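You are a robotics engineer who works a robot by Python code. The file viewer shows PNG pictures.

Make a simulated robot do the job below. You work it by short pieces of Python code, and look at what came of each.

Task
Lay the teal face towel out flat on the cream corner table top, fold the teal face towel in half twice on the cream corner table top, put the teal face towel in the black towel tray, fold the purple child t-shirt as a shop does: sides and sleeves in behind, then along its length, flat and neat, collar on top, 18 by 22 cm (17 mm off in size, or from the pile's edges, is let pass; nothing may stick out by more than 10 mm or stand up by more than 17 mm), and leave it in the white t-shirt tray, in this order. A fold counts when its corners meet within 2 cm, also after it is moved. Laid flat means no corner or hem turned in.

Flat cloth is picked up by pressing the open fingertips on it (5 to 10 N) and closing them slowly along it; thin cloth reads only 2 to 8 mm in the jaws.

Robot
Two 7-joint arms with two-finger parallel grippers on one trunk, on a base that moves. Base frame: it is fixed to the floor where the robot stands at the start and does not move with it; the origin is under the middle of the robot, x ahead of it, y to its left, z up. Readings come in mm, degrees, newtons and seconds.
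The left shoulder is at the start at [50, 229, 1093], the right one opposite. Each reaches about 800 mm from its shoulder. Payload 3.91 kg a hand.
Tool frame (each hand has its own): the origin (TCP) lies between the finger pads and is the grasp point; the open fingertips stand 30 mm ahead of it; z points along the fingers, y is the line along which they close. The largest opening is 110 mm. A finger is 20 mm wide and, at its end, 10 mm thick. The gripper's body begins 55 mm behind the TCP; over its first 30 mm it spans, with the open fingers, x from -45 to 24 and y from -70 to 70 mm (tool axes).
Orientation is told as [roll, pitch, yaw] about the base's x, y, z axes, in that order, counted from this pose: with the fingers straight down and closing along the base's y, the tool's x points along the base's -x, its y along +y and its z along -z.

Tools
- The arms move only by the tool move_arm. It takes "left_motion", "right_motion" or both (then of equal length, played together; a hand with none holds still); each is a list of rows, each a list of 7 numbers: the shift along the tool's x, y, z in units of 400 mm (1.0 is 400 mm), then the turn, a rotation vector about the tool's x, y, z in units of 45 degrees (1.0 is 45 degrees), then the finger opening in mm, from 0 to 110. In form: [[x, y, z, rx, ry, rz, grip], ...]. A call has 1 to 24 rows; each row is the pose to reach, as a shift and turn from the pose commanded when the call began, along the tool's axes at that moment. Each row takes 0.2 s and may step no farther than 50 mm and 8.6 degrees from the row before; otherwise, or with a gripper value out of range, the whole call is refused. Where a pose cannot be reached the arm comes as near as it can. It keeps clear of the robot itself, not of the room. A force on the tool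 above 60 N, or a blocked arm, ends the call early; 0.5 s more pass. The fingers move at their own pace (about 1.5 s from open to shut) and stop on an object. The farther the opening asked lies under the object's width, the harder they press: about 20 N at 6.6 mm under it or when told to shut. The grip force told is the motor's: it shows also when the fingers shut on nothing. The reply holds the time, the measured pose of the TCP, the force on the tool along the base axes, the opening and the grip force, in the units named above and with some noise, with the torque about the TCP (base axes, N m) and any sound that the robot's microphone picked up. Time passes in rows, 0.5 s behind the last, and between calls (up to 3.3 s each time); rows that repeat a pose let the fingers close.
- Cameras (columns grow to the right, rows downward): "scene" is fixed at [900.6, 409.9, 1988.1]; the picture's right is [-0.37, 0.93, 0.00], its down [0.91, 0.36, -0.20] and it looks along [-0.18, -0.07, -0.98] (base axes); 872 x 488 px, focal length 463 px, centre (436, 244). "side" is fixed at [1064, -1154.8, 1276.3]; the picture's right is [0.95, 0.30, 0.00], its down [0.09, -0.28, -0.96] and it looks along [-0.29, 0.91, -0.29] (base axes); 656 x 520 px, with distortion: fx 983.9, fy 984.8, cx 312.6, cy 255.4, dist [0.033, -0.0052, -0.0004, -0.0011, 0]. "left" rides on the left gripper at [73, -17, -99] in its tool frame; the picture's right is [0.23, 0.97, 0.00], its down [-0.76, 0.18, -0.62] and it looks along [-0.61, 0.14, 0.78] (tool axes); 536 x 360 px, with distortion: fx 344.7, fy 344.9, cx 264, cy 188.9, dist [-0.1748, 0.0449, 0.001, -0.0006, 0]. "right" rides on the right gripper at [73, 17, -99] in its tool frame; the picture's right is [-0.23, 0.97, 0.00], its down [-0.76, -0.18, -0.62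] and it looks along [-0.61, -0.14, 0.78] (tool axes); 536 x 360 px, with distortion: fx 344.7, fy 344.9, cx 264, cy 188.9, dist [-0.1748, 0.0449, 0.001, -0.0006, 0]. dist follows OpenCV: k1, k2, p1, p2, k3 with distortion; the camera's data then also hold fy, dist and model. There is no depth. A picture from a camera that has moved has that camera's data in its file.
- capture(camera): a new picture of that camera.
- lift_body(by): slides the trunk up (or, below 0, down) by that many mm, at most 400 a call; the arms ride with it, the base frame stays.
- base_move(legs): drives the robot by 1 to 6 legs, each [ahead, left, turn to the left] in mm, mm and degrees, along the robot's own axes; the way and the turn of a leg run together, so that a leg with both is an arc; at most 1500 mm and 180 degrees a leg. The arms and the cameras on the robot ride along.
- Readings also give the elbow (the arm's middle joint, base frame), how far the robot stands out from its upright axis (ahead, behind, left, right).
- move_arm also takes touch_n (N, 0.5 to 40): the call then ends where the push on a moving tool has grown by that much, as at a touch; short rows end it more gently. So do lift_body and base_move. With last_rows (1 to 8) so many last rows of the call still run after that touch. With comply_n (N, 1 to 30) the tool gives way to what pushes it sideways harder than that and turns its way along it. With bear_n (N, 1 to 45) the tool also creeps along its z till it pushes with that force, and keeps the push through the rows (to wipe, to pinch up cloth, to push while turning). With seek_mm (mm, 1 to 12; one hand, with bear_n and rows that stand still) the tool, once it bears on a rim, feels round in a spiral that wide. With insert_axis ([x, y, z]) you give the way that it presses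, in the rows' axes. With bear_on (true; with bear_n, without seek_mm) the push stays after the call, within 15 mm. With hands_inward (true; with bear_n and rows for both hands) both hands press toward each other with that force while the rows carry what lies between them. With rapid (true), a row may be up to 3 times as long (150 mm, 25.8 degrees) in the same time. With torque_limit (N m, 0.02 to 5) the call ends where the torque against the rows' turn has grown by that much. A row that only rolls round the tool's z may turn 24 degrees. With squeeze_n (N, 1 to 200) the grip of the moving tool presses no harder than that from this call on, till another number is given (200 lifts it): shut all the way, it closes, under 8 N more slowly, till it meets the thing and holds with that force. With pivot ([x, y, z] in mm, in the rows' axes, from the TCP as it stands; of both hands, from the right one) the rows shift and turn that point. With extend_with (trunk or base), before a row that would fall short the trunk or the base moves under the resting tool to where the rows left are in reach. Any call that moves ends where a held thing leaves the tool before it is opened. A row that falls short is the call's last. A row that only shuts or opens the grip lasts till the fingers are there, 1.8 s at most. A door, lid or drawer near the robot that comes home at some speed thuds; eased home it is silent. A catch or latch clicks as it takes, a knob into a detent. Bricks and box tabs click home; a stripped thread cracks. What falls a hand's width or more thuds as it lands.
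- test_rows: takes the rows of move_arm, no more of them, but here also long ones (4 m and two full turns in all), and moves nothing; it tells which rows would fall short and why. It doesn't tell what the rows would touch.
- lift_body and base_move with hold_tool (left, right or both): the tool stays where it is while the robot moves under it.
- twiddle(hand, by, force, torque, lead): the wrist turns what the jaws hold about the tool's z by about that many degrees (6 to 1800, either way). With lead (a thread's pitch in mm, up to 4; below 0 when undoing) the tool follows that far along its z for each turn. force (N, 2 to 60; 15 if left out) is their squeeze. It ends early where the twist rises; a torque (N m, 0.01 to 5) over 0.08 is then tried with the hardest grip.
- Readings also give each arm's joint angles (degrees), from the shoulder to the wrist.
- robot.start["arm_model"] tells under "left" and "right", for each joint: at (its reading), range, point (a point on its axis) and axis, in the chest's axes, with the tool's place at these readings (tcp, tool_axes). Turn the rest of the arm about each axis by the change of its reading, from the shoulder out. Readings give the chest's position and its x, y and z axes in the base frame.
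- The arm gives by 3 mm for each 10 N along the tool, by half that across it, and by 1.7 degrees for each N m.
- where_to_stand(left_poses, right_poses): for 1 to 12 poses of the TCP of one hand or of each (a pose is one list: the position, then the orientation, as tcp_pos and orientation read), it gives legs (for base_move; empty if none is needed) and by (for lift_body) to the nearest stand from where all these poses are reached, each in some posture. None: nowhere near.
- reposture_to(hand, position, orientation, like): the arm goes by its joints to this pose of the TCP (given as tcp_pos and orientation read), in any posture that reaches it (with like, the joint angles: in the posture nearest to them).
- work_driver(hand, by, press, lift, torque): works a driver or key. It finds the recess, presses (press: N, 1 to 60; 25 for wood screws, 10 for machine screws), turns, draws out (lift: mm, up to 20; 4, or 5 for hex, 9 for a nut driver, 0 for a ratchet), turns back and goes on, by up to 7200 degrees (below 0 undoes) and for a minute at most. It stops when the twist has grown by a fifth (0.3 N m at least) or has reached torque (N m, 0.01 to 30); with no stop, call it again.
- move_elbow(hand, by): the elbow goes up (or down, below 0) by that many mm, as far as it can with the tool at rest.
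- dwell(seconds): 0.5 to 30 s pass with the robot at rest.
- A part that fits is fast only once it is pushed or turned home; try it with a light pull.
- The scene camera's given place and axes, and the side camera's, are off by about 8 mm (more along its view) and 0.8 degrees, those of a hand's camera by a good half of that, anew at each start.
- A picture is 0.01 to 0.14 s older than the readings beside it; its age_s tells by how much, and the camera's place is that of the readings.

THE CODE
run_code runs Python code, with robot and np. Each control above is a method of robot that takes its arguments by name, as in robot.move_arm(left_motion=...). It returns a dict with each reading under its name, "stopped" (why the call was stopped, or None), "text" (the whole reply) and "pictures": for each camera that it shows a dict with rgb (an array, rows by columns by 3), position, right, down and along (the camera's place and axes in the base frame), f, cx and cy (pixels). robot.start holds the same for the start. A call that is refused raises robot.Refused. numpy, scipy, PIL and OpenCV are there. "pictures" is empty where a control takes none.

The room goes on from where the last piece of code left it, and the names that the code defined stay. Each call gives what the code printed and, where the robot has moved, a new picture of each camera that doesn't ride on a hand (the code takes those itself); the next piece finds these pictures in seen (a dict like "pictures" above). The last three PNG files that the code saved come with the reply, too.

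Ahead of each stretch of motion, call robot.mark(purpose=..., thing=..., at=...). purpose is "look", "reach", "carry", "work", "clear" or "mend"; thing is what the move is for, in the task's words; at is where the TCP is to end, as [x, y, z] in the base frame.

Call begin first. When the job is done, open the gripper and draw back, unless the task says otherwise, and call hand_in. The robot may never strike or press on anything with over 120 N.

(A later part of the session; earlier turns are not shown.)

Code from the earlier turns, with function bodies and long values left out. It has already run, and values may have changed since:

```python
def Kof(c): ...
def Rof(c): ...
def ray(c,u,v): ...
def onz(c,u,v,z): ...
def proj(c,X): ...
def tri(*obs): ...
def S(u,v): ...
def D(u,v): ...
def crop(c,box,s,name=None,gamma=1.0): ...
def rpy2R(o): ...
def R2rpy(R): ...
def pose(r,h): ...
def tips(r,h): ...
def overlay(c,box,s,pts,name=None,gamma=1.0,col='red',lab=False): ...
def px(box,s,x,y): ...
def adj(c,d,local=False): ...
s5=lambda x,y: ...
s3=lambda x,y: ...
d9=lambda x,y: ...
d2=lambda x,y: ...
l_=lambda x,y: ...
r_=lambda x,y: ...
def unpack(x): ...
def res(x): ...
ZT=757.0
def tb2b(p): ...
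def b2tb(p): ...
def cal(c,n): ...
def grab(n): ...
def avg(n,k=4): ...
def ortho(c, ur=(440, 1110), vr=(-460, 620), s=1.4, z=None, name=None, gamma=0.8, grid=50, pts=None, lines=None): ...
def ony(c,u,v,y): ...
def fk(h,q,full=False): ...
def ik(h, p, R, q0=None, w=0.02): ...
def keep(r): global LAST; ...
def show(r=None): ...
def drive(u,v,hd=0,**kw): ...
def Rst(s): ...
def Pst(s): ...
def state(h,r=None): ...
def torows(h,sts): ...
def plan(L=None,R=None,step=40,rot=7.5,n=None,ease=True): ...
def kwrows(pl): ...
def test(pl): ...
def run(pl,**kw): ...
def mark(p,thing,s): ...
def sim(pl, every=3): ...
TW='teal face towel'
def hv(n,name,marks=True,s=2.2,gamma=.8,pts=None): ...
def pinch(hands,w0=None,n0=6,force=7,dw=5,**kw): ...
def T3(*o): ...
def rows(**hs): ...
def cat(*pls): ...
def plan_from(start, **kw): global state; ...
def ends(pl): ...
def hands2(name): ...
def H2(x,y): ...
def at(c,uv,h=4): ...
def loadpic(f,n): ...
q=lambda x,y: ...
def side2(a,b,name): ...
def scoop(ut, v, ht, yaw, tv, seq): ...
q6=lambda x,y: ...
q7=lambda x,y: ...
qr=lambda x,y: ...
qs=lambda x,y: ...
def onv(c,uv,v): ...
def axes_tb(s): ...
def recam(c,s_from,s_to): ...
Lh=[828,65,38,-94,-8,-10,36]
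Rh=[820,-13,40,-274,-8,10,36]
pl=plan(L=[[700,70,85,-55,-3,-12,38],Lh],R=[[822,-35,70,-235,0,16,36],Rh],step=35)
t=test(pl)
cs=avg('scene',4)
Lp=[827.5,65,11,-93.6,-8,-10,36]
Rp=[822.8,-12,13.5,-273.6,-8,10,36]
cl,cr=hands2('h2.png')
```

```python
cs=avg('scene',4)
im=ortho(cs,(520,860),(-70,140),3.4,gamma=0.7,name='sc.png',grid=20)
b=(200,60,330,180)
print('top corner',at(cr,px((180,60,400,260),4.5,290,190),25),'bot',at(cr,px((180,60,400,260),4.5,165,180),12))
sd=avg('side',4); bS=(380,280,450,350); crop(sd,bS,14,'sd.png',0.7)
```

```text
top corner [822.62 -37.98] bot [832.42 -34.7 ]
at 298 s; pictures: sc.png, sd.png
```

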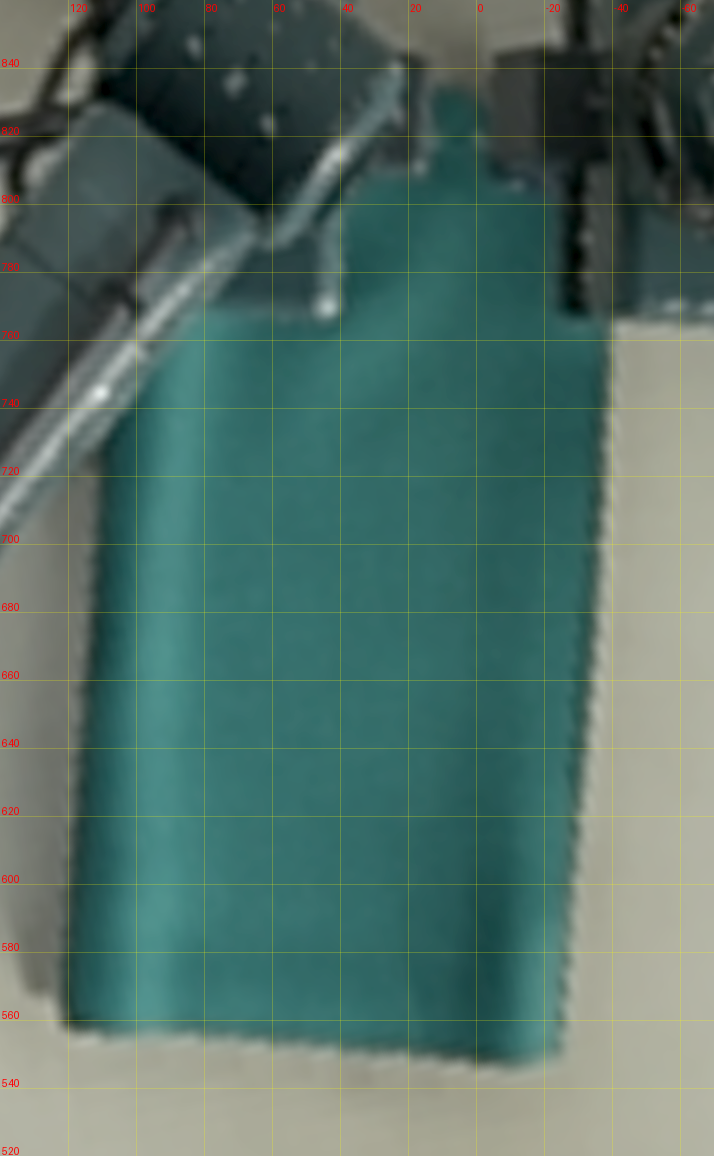

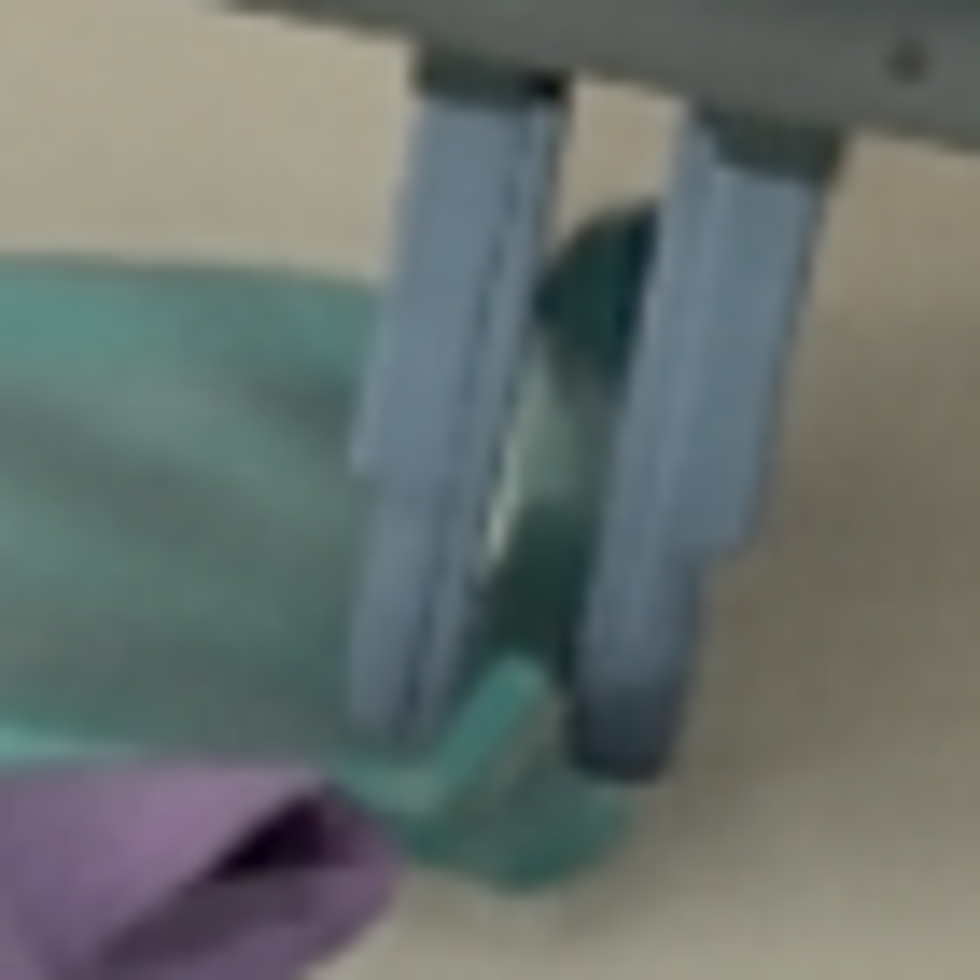

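```python
arc=[(0.09,55,-6),(0.28,100,-2),(0.51,119,3),(0.745,101,10),(0.915,62,16),(1,26,20)]
sL=state('left'); sR=state('right')
Lf=[589.5,79.5]; Rf=[584.5,8]
L=[[sL[0]+a*(Lf[0]-sL[0]),sL[1]+a*(Lf[1]-sL[1]),h-1,-93.6,tu,-10.5,0] for a,h,tu in arc]
R=[[sR[0]+a*(Rf[0]-sR[0]),sR[1]+a*(Rf[1]-sR[1]),h+1,-273.6,tu,10,0] for a,h,tu in arc]
pl=plan(L=L,R=R,step=26)
t=test(pl); print(t['text'][:400])
if 'every row' in t['text']:
    mark('work',TW,L[-1])
    run(pl); show()
    cl,cr=hands2('h2.png')
    crop(cr,(140,30,420,260),4,'cr.png',0.7)
    sd=avg('side',4); bS=(205,270,345,350); crop(sd,bS,9,'sd.png',0.7)
```

```text
15 rows; every row is in reach
every row is in reach
t 302.1 stop: None base [271.2, 41.8, 10.4] chest [ 272.03   -7.47 1092.7 ]
  left tip [589.91  80.22  20.93] rpy [ 21.1   -8.7  -95.38] w 12.1 gf 19.5 F [-0.74 -2.41  1.1 ] elb [ 582.  390. 1089.] q [  92.   36. -121.  140.   42.  -69.   23.]
  right tip [585.16   8.14  23.59] rpy [-19.9  -10.8   88.22] w 7.0 gf 11.4 F [0.07 2.63 2.8 ] elb [ 488. -289.  836.] q [  31.   13.  -67.  129. -160.  110.  172.]
at 302 s; pictures: scene, side, h2.png, cr.png, sd.png
```

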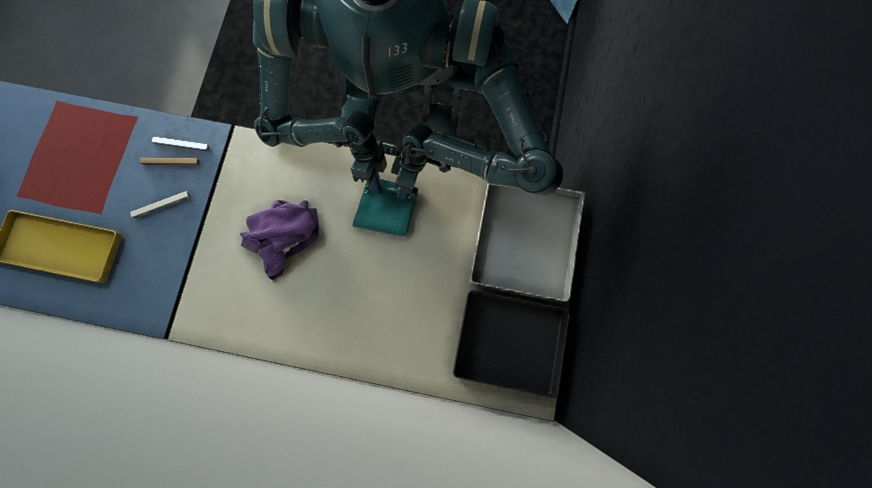

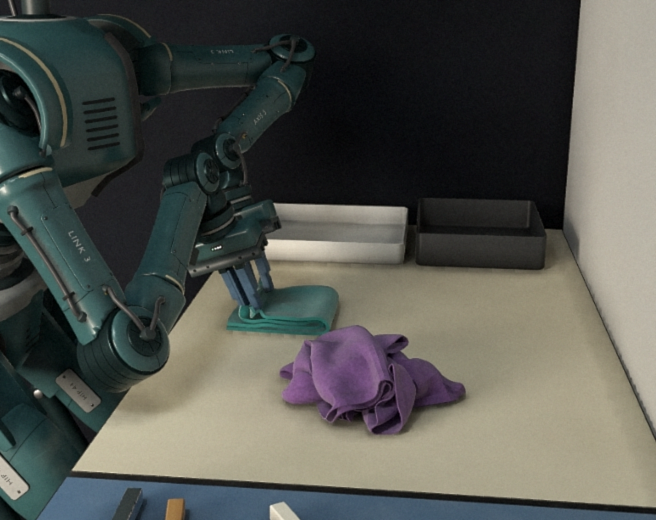

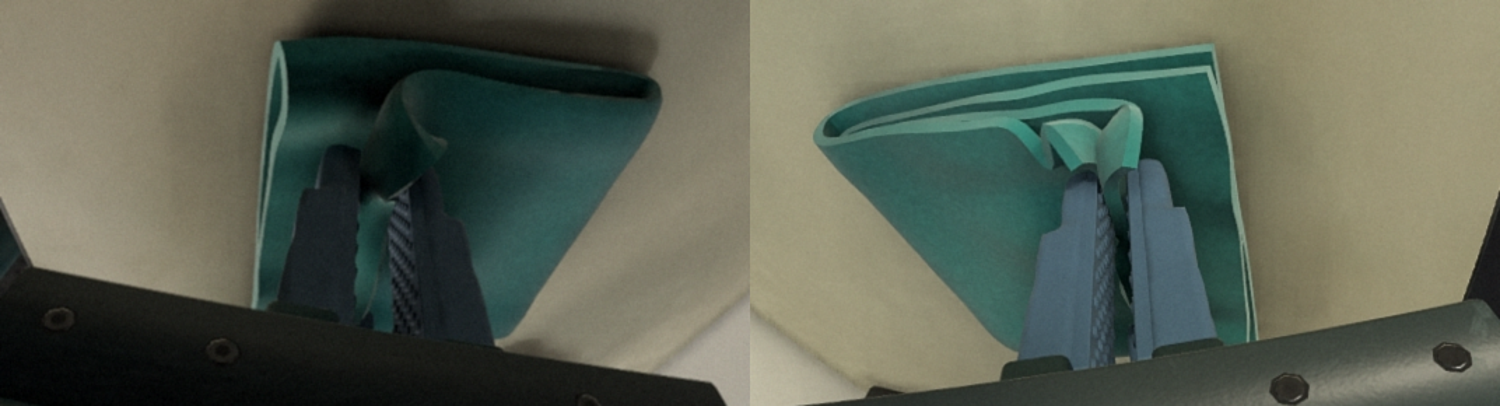

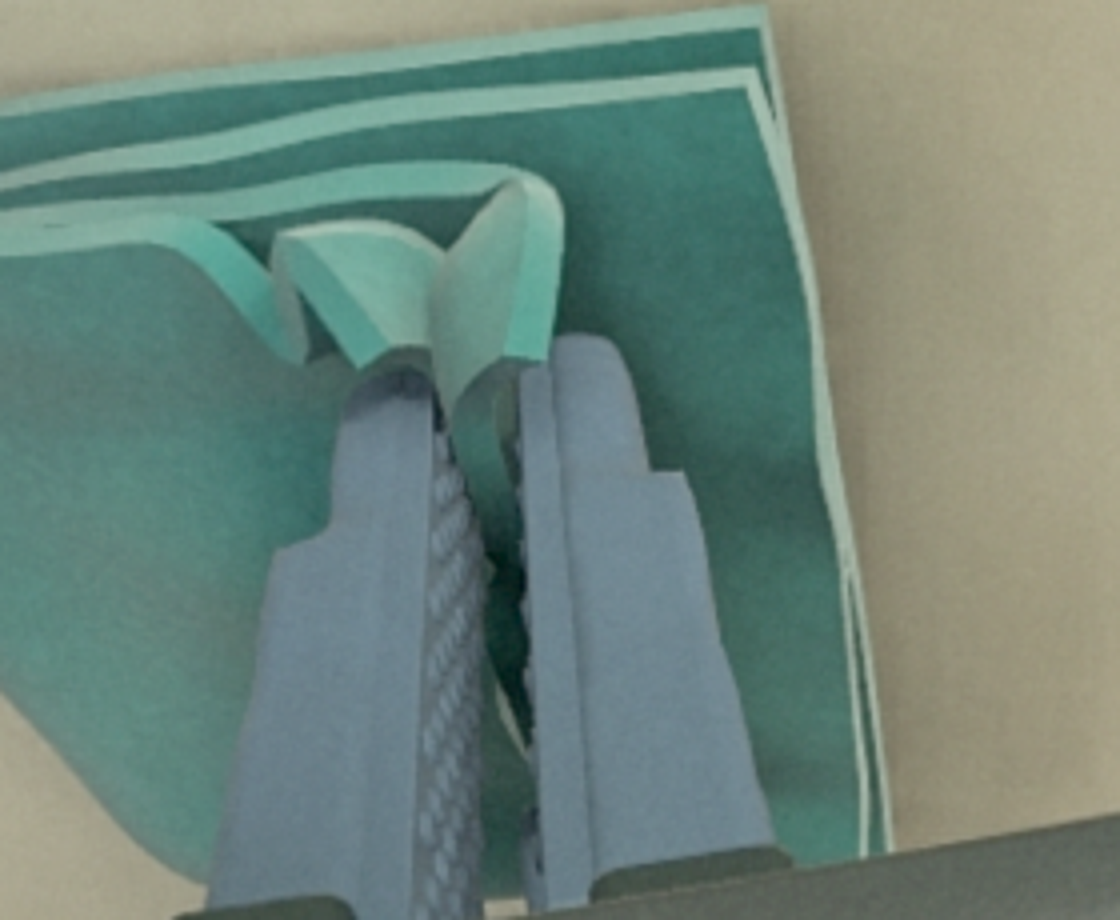

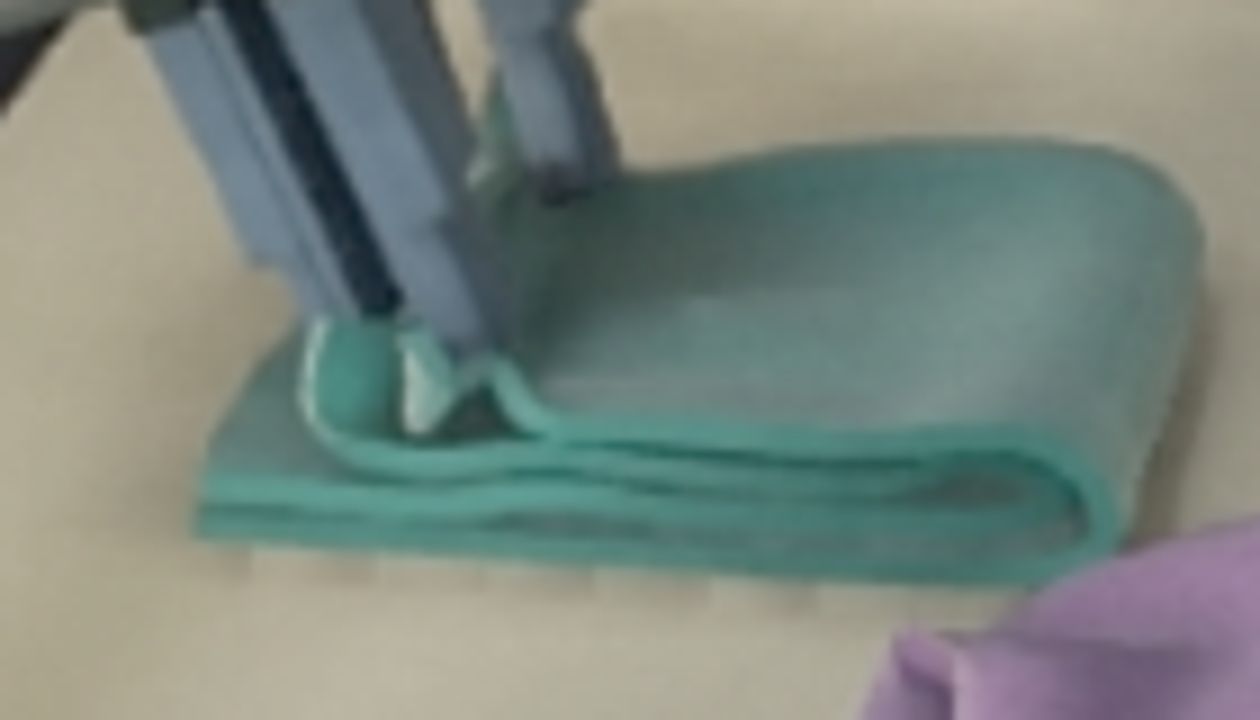

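```python
bR=(140,30,420,260)
for nm,a,b in [('bottom',(762,15),(197,532)),('second',(750,78),(200,490)),('third',(525,358),(322,322)),('top',(375,362),(408,335)),('peak',(292,355),(492,365))]:
    print(nm,T3((cr,*px(bR,4,*a)),(sd,*px(bS,9,*b))))
for h,p in [(14,(400,180)),(14,(200,200)),(18,(150,230)),(9,(400,110))]: print(at(cr,px(bR,4,*p),h))
print('left: near fold',at(cl,H2(279,42),9),'rim top',at(cl,H2(420,73),25),at(cl,H2(420,73),20))
cs=avg('scene',4)
im=ortho(cs,(520,730),(-70,140),4.5,gamma=0.7,name='sc.png',grid=20,z=ZT+14)
```

```text
bottom (array([553.03, -21.74,   1.58]), [0.9, 0.9])
second (array([553.43, -19.08,   7.96]), [1.3, 1.3])
third (array([571.6 ,  -9.26,  33.9 ]), [1.1, 1.1])
top (array([586.09, -10.26,  33.29]), [1.8, 1.8])
peak (array([599.02,  -7.54,  27.76]), [1.7, 1.7])
[589.53 -15.87]
[613.39 -17.05]
[618.12 -16.76]
[589.38 -20.8 ]
left: near fold [558.28 120.26] rim top [590.16 121.02] [593.01 118.36]
at 302 s; pictures: sc.png
```

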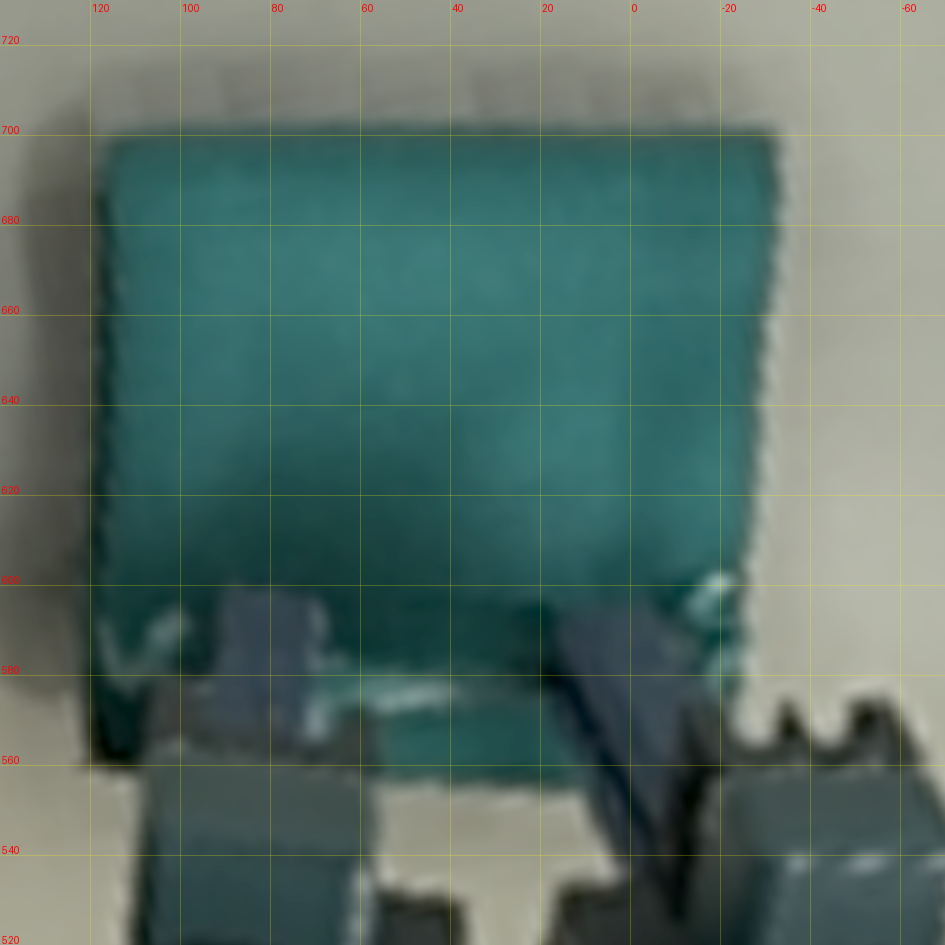

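```python
def sh(s,du=0,dv=0,dh=0,g=None,**k):
    s=list(s); s[0]+=du; s[1]+=dv; s[2]+=dh
    if g is not None: s[6]=g
    for n,i in (('yaw',3),('tu',4),('tv',5)):
        if n in k: s[i]=k[n]
    return s
sL=list(state('left')); sR=list(state('right')); print(sL,sR)
seq=[(-4,-3,1,0),(-7,-3,3,20),(-13,-3,6,36),(-20,-3,10,52),(-27,-3,16,52),(-32,-3,30,52)]
p1=rows(left=[sh(sL,a,b*0.7,c,g) for a,b,c,g in seq],right=[sh(sR,a,b,c,g,yaw=sR[3]+(0,0,0,1,3,8)[i]) for i,(a,b,c,g) in enumerate(seq)])
p2=plan_from(ends(p1),L=[[575,92,85,-93.6,6,-10,70]],R=[[585,-45,90,-228,4,10,52]],n=7)
pl=cat(p1,p2)
t=test(pl); print(t['text'][:400])
if 'every row' in t['text']:
    mark('clear',TW,[575,92,85,-93.6,6,-10,70])
    run(pl); show()
    cl,cr=hands2('h2.png')
    sd=avg('side',4); bS=(205,270,345,350); crop(sd,bS,9,'sd.png',0.7)
```

```text
[np.float64(589.9072048275248), np.float64(80.21798506148947), np.float64(20.933434024453504), np.float64(-93.75668425044702), np.float64(20.306599049033544), np.float64(-10.251044059561409), np.float64(0.0)] [np.float64(585.1640127364709), np.float64(8.1400753830136), np.float64(23.591008824783103), np.float64(-273.6800706598118), np.float64(20.326582951874617), np.float64(9.733490253660507), np.float64(0.0)]
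13 rows; left hand would fall short: row 5, 6, 7, 8, 9 (row 5: joint 4 at its end (1 is at the shoulder); short by 11.0 mm and 0.0 degrees; another posture of the arm reaches the last pose; with extend_with the robot looks for a place from which the rows are in reach)
right hand would fall short: row 6 (row 6: joint 6, 7 at its end (1 is at the shoulder); short by 16.0 mm and 5.0 degrees; another posture of the arm reaches the last pose; with extend_with the robot looks for a place from which the rows are in reach)
left hand would fall short: row 5, 6, 7, 8, 9 (row 5: joint 4 at its end (1 is at the shoulder); short by 11.0 mm and 0.0 degrees; another posture of the arm reaches the last pose; with extend_with the robot looks for a place from which the rows are in reach)
right hand would fall short: row 6 (row 6: joint 6, 7 at its end (1 is at the shoulder); short by 16.0 mm and 5.0 degrees; another posture o
at 302 s; pictures: scene, side
```

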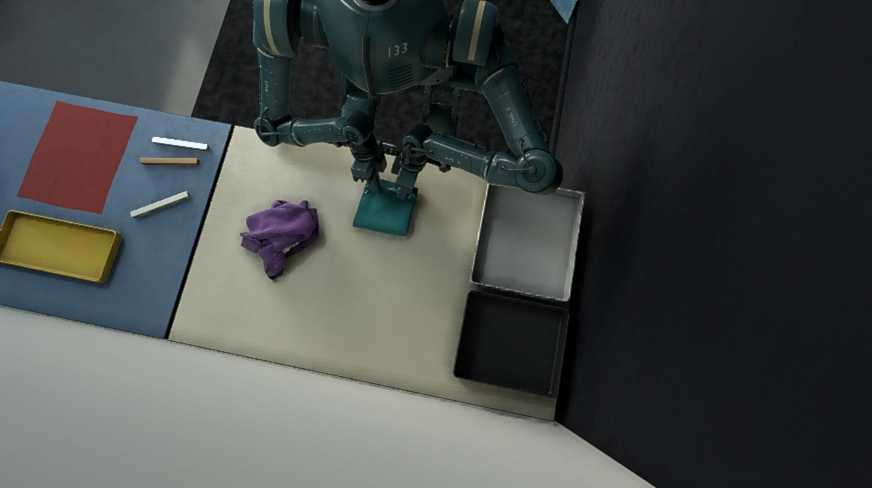

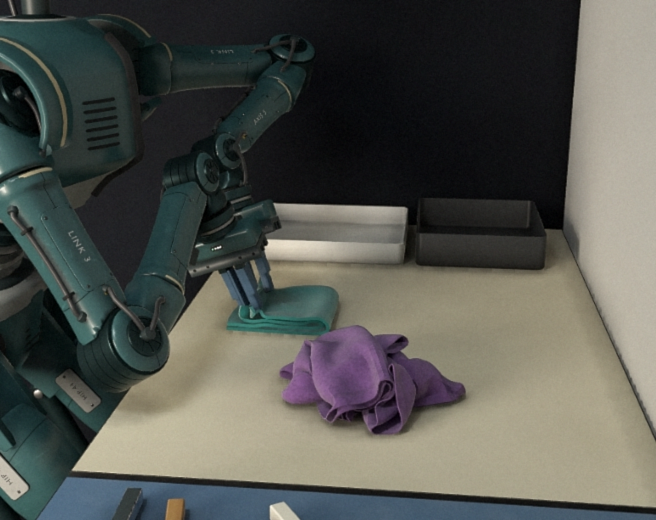

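```python
seq=[(-4,-3,1,0),(-7,-3,3,20),(-13,-3,5,36),(-19,-3,8,52),(-24,-3,14,52),(-26,-3,30,52)]
tuL=(20,18,15,12,9,6); tuR=(20,19,18,17,16,15); yR=(0,0,2,6,12,19)
p1=rows(left=[sh(sL,a,b*0.7,c,g,tu=tuL[i]) for i,(a,b,c,g) in enumerate(seq)],right=[sh(sR,a,b,c,g,yaw=sR[3]+yR[i],tu=tuR[i]) for i,(a,b,c,g) in enumerate(seq)])
p2=plan_from(ends(p1),L=[[580,92,85,-93.6,0,-10,70]],R=[[590,-50,90,-215,4,10,52]],n=7)
pl=cat(p1,p2)
t=test(pl); print(t['text'][:600])
print(robot.start['arm_model']['right'])
```

```text
13 rows; every row is in reach
every row is in reach
{'at': [107.73, 20.33, -87.0, 96.77, -72.19, 96.86, -102.39], 'range': [[-66.0, 170.0], [-23.0, 147.0], [-147.0, 147.0], [2.0, 144.0], [-164.0, 164.0], [-115.0, 115.0], [-172.0, 172.0]], 'point': [[50.0, -164.6, 0.0], [50.0, -229.0, 0.0], [133.1, -261.3, 26.6], [333.2, -318.0, 91.6], [371.5, -229.5, 109.3], [413.8, -31.4, 133.9], [413.7, -31.3, 78.9]], 'axis': [[0.0, -1.0, 0.0], [0.3046, 0.0, -0.9525], [0.8931, -0.3475, 0.2856], [-0.3214, -0.049, 0.9457], [0.2071, 0.9709, 0.1207], [-0.978, 0.2084, 0.0019], [-0.0016, 0.0016, -1.0]], 'slides': [False, False, False, False, False, False, False], 'tcp': [413.5, -31.1, -56.1], 'tool_axes': [[-1.0, -0.0064, 0.0015], [-0.0064, 1.0, 0.0016], [-0.0016, 0.0016, -1.0]]}
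at 302 s; pictures: scene, side
```

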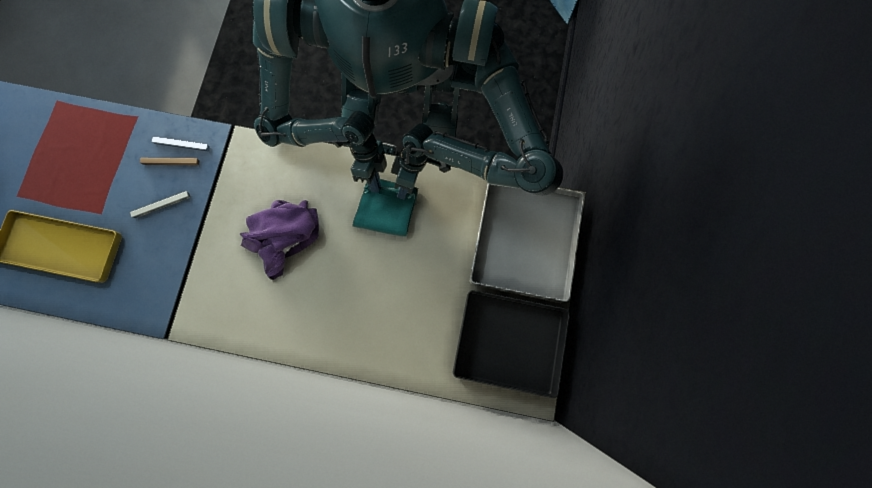

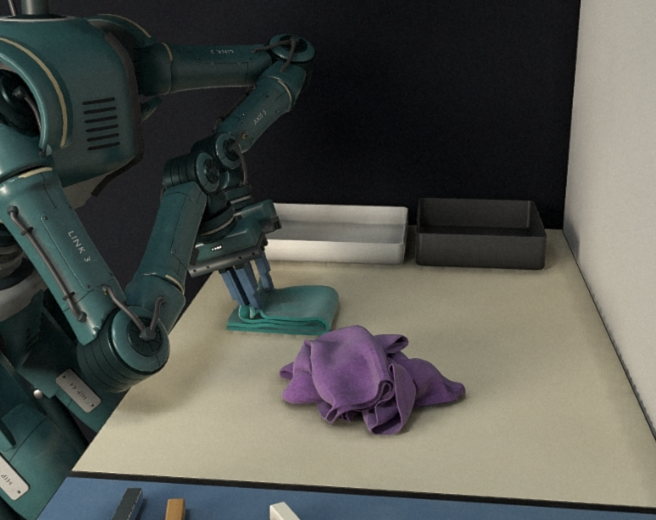

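```python
yR=(2,4,7,11,16,22)
p1=rows(left=[sh(sL,a,b*0.7,c,g,tu=tuL[i]) for i,(a,b,c,g) in enumerate(seq)],right=[sh(sR,a,b,c,g,yaw=sR[3]+yR[i],tu=tuR[i]) for i,(a,b,c,g) in enumerate(seq)])
p2=plan_from(ends(p1),L=[[580,92,85,-93.6,0,-10,70]],R=[[590,-50,90,-215,4,10,52]],n=7)
pl=cat(p1,p2)
t=test(pl); print(t['text'][:400])
if 'every row' in t['text']:
    mark('clear',TW,[580,92,85,-93.6,0,-10,70])
    run(pl); show()
    cl,cr=hands2('h2.png')
    sd=avg('side',4); bS=(205,270,345,350); crop(sd,bS,9,'sd.png',0.7)
```

```text
13 rows; every row is in reach
every row is in reach
t 305.3 stop: None base [271.1, 41.8, 10.4] chest [ 272.05   -7.37 1093.2 ]
  left tip [579.92  92.45  85.58] rpy [  0.6  -10.2  -93.78] w 68.2 gf 0.1 F [-0.67 -0.89 -0.1 ] elb [ 556.  418. 1144.] q [ 104.   43. -112.  134.   89.  -63.   -4.]
  right tip [590.36 -49.51  89.72] rpy [-10.4   -2.4  145.22] w 52.3 gf 0.0 F [-0.16  1.35  1.  ] elb [ 572. -373.  968.] q [  62.   30.  -69.  130. -110.  100.  127.]
at 305 s; pictures: scene, side, h2.png, sd.png
```

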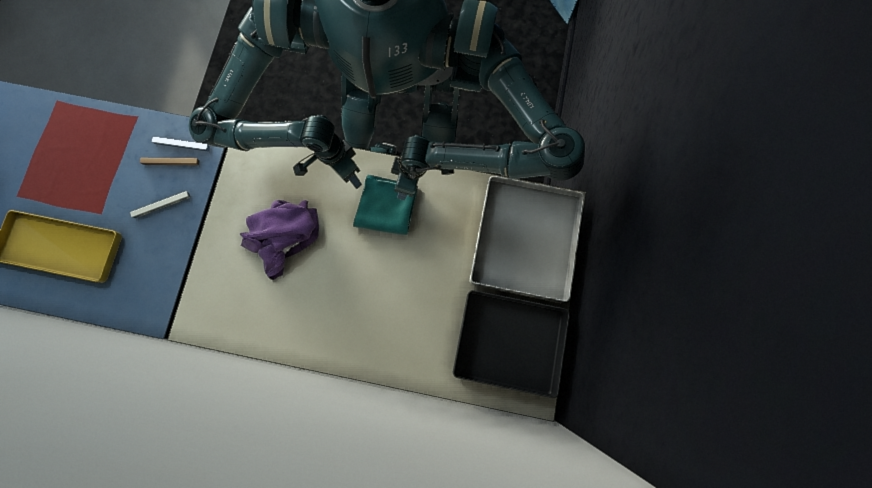

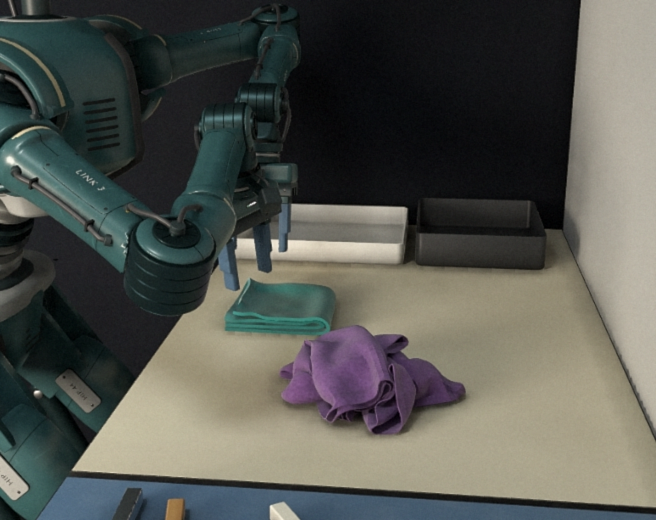

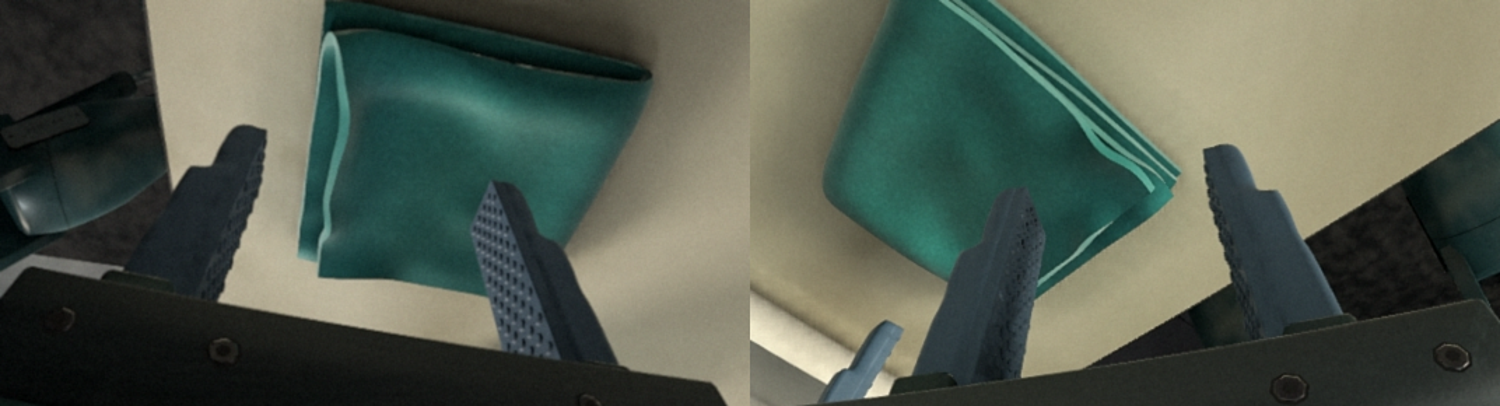

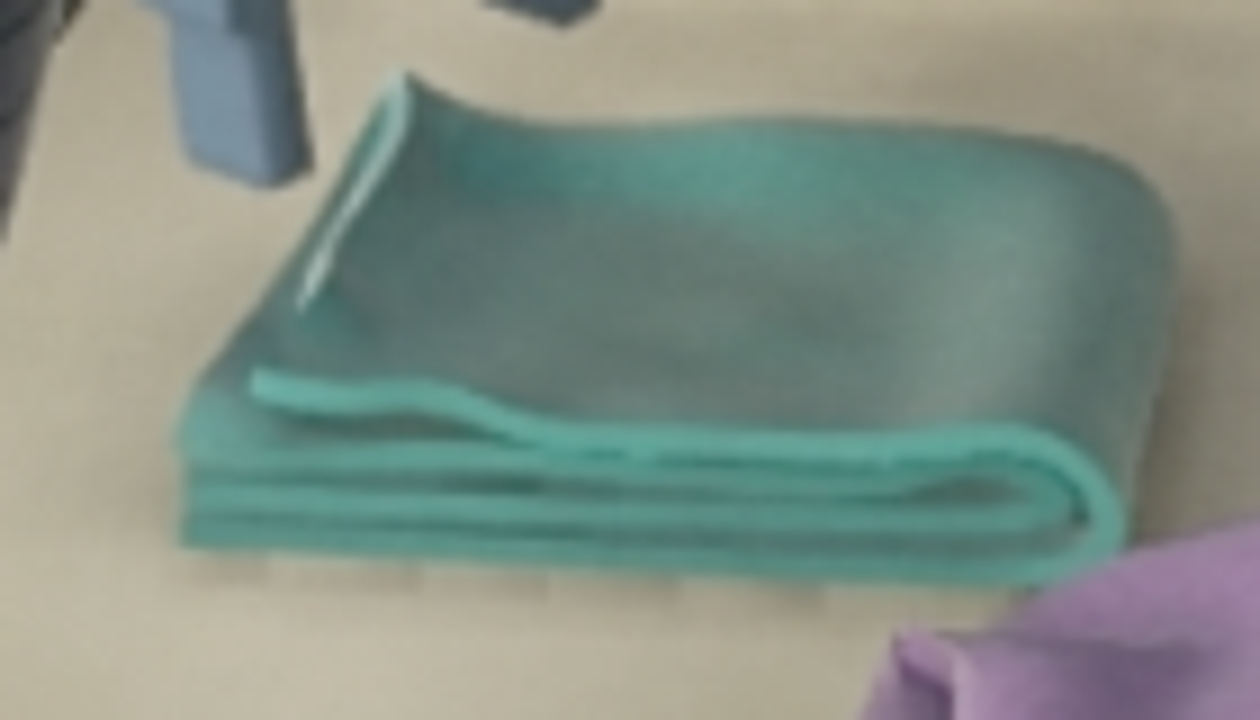

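```python
cr=avg('right',4); cl=avg('left',4)
bR=(250,100,330,170); crop(cr,bR,13,'cr.png',0.7)
bL=(190,0,300,260); crop(cl,bL,4.2,'cl.png',0.55)
cs=avg('scene',4)
im=ortho(cs,(520,730),(-70,140),4.5,gamma=0.7,name='sc.png',grid=20,z=ZT+14)
```

```text
at 305 s; pictures: cr.png, cl.png, sc.png
```

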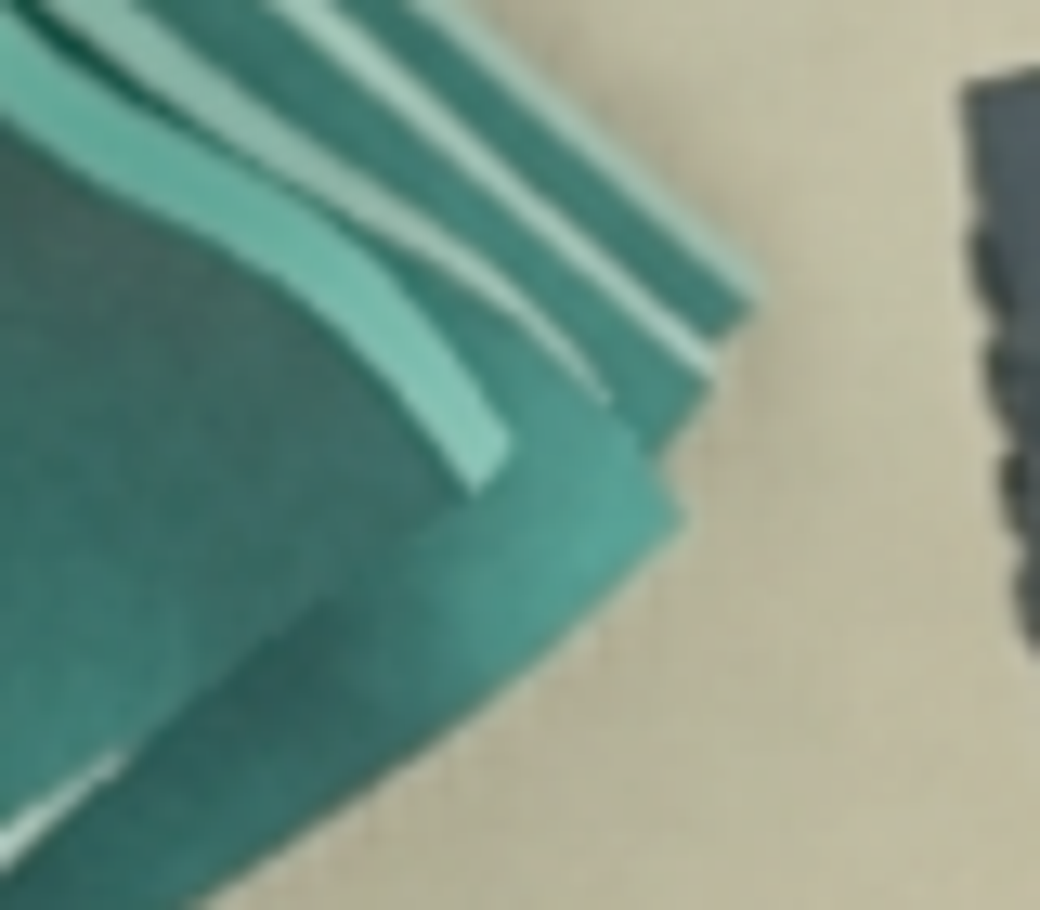

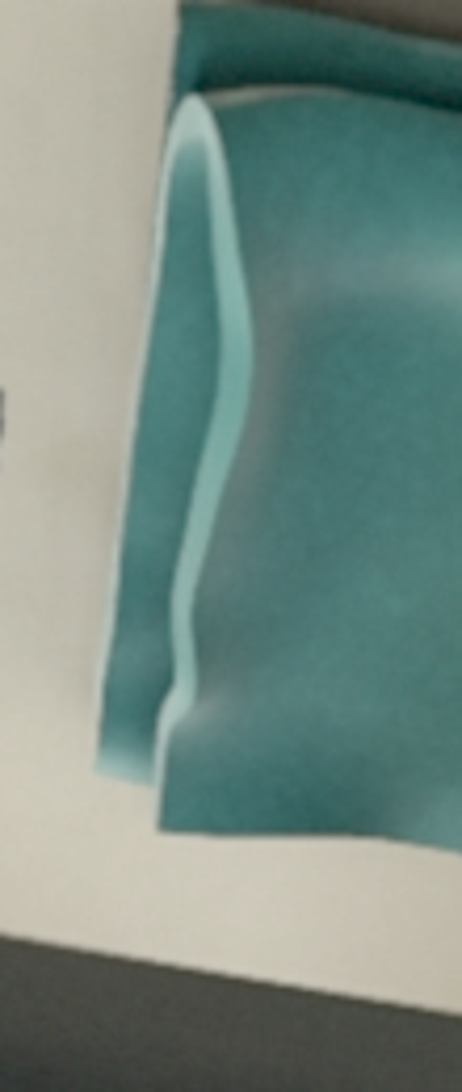

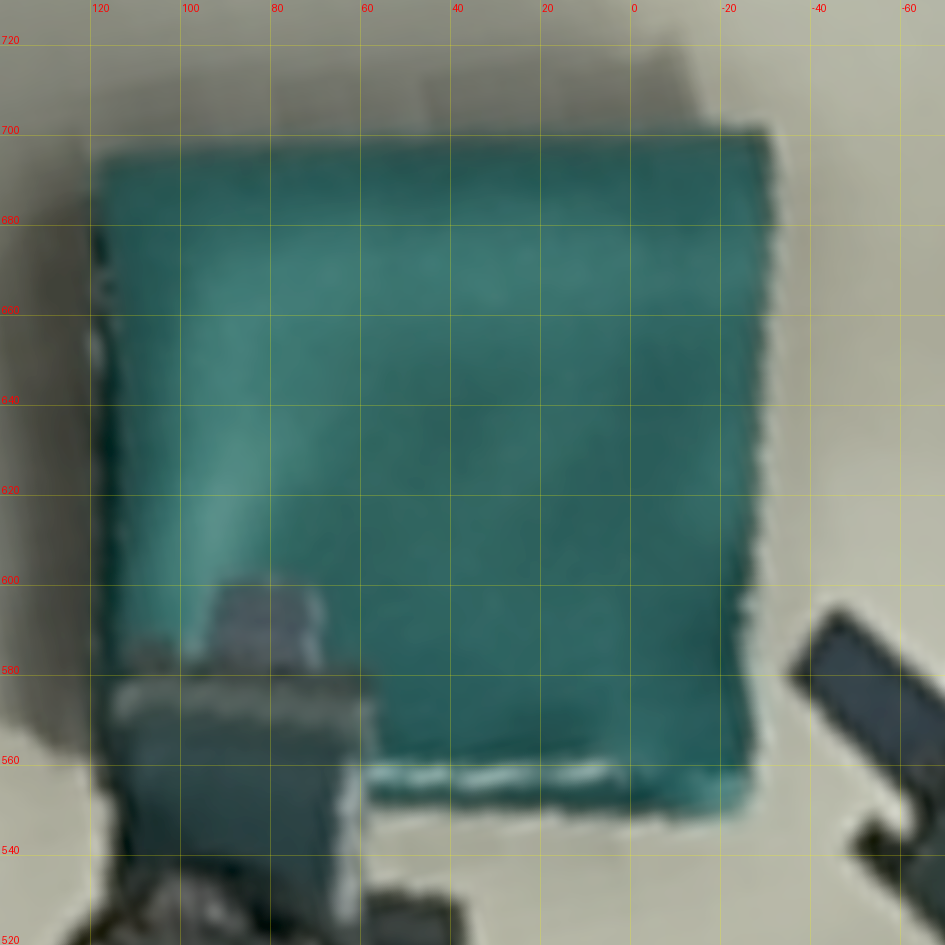

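```python
P={}
for nm,a,b in [('1',(760,295),(182,535)),('2',(715,368),(186,495)),('3',(685,518),(178,437)),('4',(495,465),(252,385))]:
    P[nm]=T3((cr,*px(bR,13,*a)),(sd,*px(bS,9,*b))); print(nm,P[nm])
print('L view 4',T3((cl,*px(bL,4.2,158,830)),(sd,*px(bS,9,252,385))),'3',T3((cl,*px(bL,4.2,98,770)),(sd,*px(bS,9,178,437))))
print('rim top',T3((cl,*px(bL,4.2,192,100)),(sd,*px(bS,9,402,85))), 'rim bottom',at(cl,px(bL,4.2,180,3),8))
```

```text
1 (array([548.98, -25.04,   2.27]), [1.5, 1.5])
2 (array([549.56, -23.08,   8.31]), [1.4, 1.4])
3 (array([547.77, -20.02,  17.02]), [1.5, 1.5])
4 (array([560.15, -20.28,  26.37]), [1.4, 1.4])
L view 4 (array([563.55, -25.57,  27.84]), [0.9, 0.9]) 3 (array([550.68, -22.8 ,  17.43]), [0.9, 0.9])
rim top (array([558.55, 115.23,  31.55]), [1.7, 1.7]) rim bottom [552.57 117.88]
at 305 s; pictures: none, as the robot has not moved
```

```python
Lp=[627,28,19,-92,0,-13,100]
pl=plan(L=[[620,45,62,-92,0,-12,100],Lp],R=[[580,-120,125,-185,2,8,45],[570,-190,150,-155,0,5,40]],step=25)
t=test(pl); print(t['text'][:300])
for tgt in ([925,415,14,-2,13,0,100],):
    print(robot.where_to_stand(left_poses=[list(Pst(tgt)[0])+list(R2rpy(Pst(tgt)[1]))])['text'][:300])
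if 'every row' in t['text']:
    mark('reach',TW,Lp)
    run(pl); show()
    cl=grab('left'); hv('left','cl.png',marks=False,gamma=0.6)
    sd=avg('side',4); bS=(205,250,345,350); crop(sd,bS,9,'sd.png',0.7)
```

```text
10 rows; every row is in reach
every row is in reach
legs: [[75.0, 75.0, 0.0]]
by: -100.0
t 307.7 stop: None base [271.1, 41.8, 10.4] chest [ 272.23   -7.5  1091.4 ]
  left tip [627.32  28.41  19.03] rpy [  0.4  -12.7  -91.78] w 98.3 gf 0.1 F [-0.97 -0.33  2.1 ] elb [ 602.  355. 1101.] q [  94.   29. -114.  117.   83.  -56.   -3.]
  right tip [ 569.1  -190.9   149.03] rpy [  -4.9     2.1  -155.38] w 41.3 gf 0.1 F [-0.27  0.76  0.7 ] elb [ 496. -487. 1031.] q [ 67.  57. -57. 139. -86. 103.  54.]
at 308 s; pictures: scene, side, cl.png, sd.png
```

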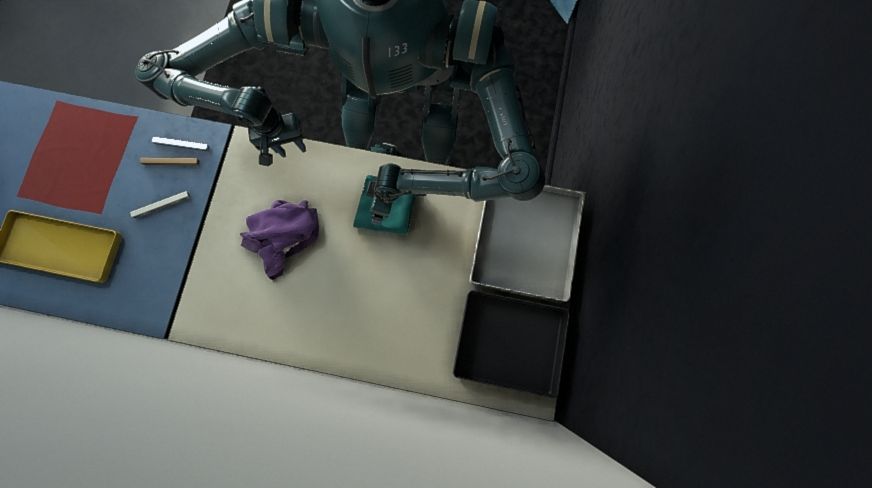

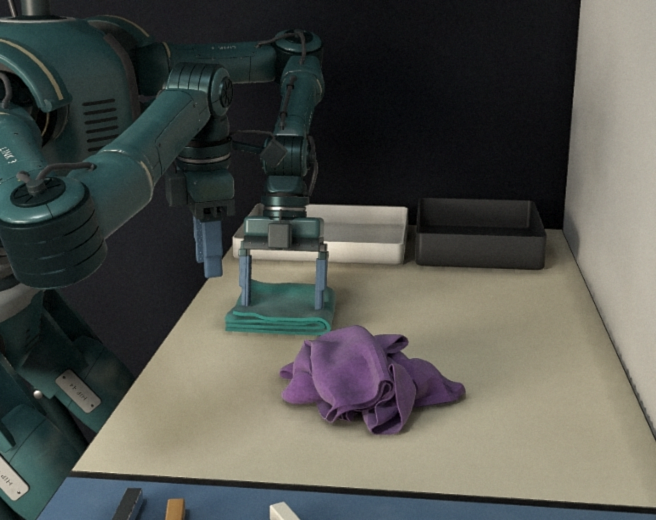

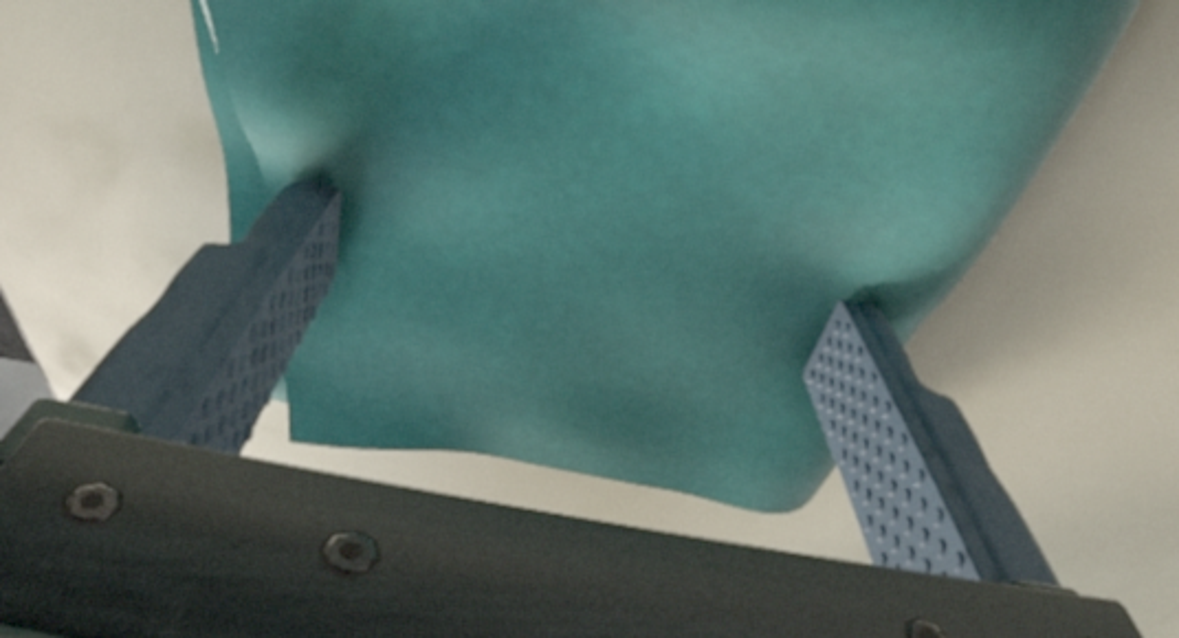

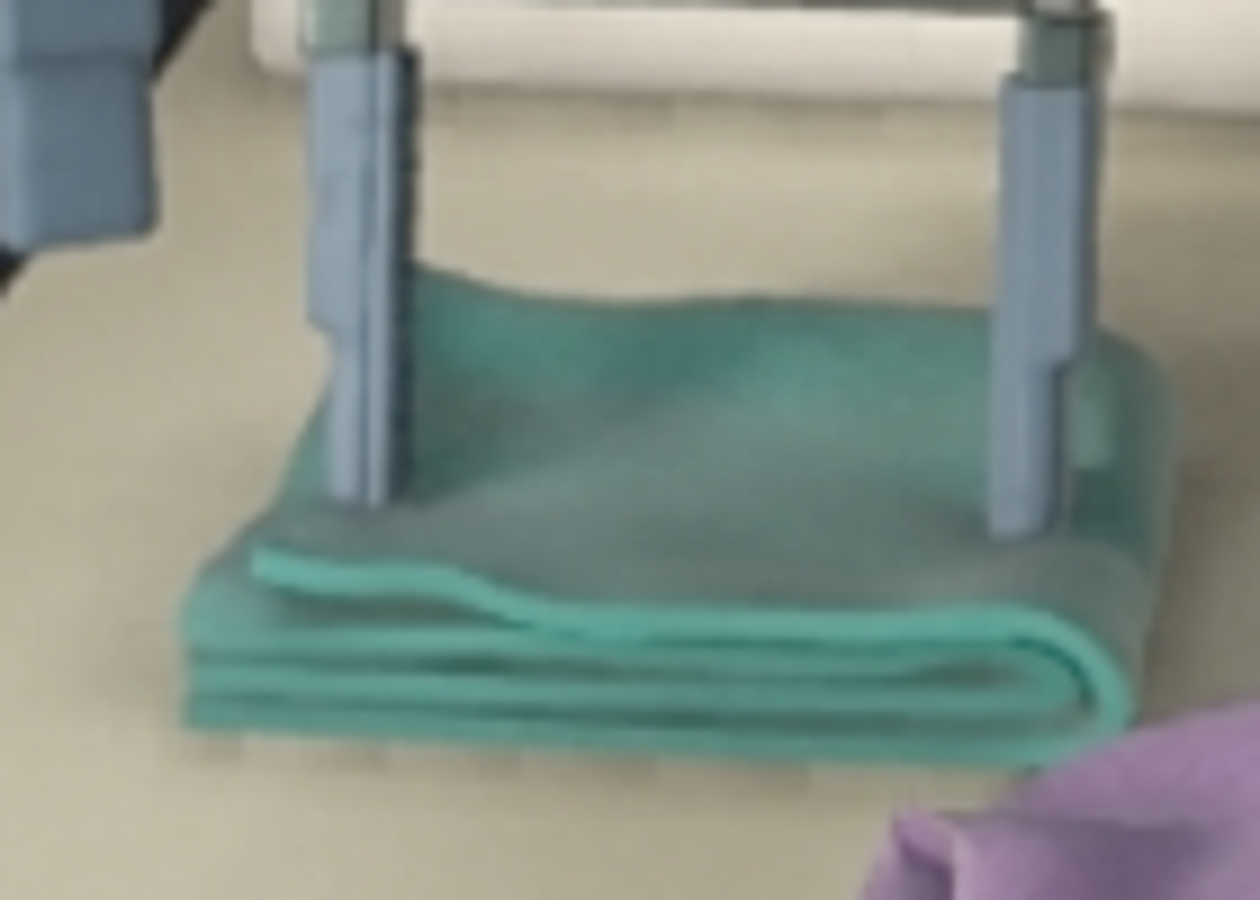

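```python
for tgt in ([925,415,14,-2,13,0,100],[920,400,14,-2,13,0,100],[908,376,14,-92,0,-13,100]):
    pl=plan(L=[[640,50,120,-88,0,-12,100],[tgt[0],tgt[1],120]+tgt[3:],tgt],n=24)
    t=test(pl); print(tgt,t['text'][:300]); sim(pl,23)
```

```text
24 rows; every row is in reach
[925, 415, 14, -2, 13, 0, 100] every row is in reach
left 0 [628.  30.  34. -92.   0. -13. 100.] q [  95.   29. -113.  118.   85.  -57.   -3.] err 0 0 elb [ 600.  359. 1110.]
left 23 [925. 415.  14.  -2.  13.   0. 100.] q [  85.   34. -109.   33.  107.  -61.   -5.] err 0 0 elb [ 586.  382. 1060.]
24 rows; every row is in reach
[920, 400, 14, -2, 13, 0, 100] every row is in reach
left 0 [628.  30.  34. -92.   0. -13. 100.] q [  95.   30. -113.  118.   85.  -57.   -3.] err 0 0 elb [ 600.  359. 1110.]
left 23 [920. 400.  14.  -2.  13.   0. 100.] q [  86.   36. -110.   40.  105.  -60.    0.] err 0 0 elb [ 581.  391. 1067.]
24 rows; left hand would fall short: row 20, 21, 22, 23, 24 (row 20: the arm is stretched; short by 12.0 mm and 0.0 degrees; no clear posture reaches the last pose from here; it does with the base 100.0 mm ahead and 0.0 to the left; it does with the tool turned by [24.0, -17.0, 5.0] degrees about the base axes; with extend_with the robot looks for a place from which the rows are in reach)
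[908, 376, 14, -92, 0, -13, 100] left hand would fall short: row 20, 21, 22, 23, 24 (row 20: the arm is stretched; short by 12.0 mm and 0.0 degrees; no clear posture reaches the last pose from here; it does with the base 100.0 mm ahead and 0.0 to the left; it does with the tool turned by [24.0, -17.0, 5.0] degrees about the base ax
left 0 [628.  30.  33. -91.   0. -13. 100.] q [  95.   29. -113.  118.   85.  -57.   -3.] err 0 0 elb [ 600.  358. 1109.]
left 23 [908. 376.  14. -92.   0. -13. 100.] q [  80.   22. -102.    8.  117.  -80. -109.] err 8 3 elb [ 611.  322. 1038.]
at 308 s; pictures: scene, side
```

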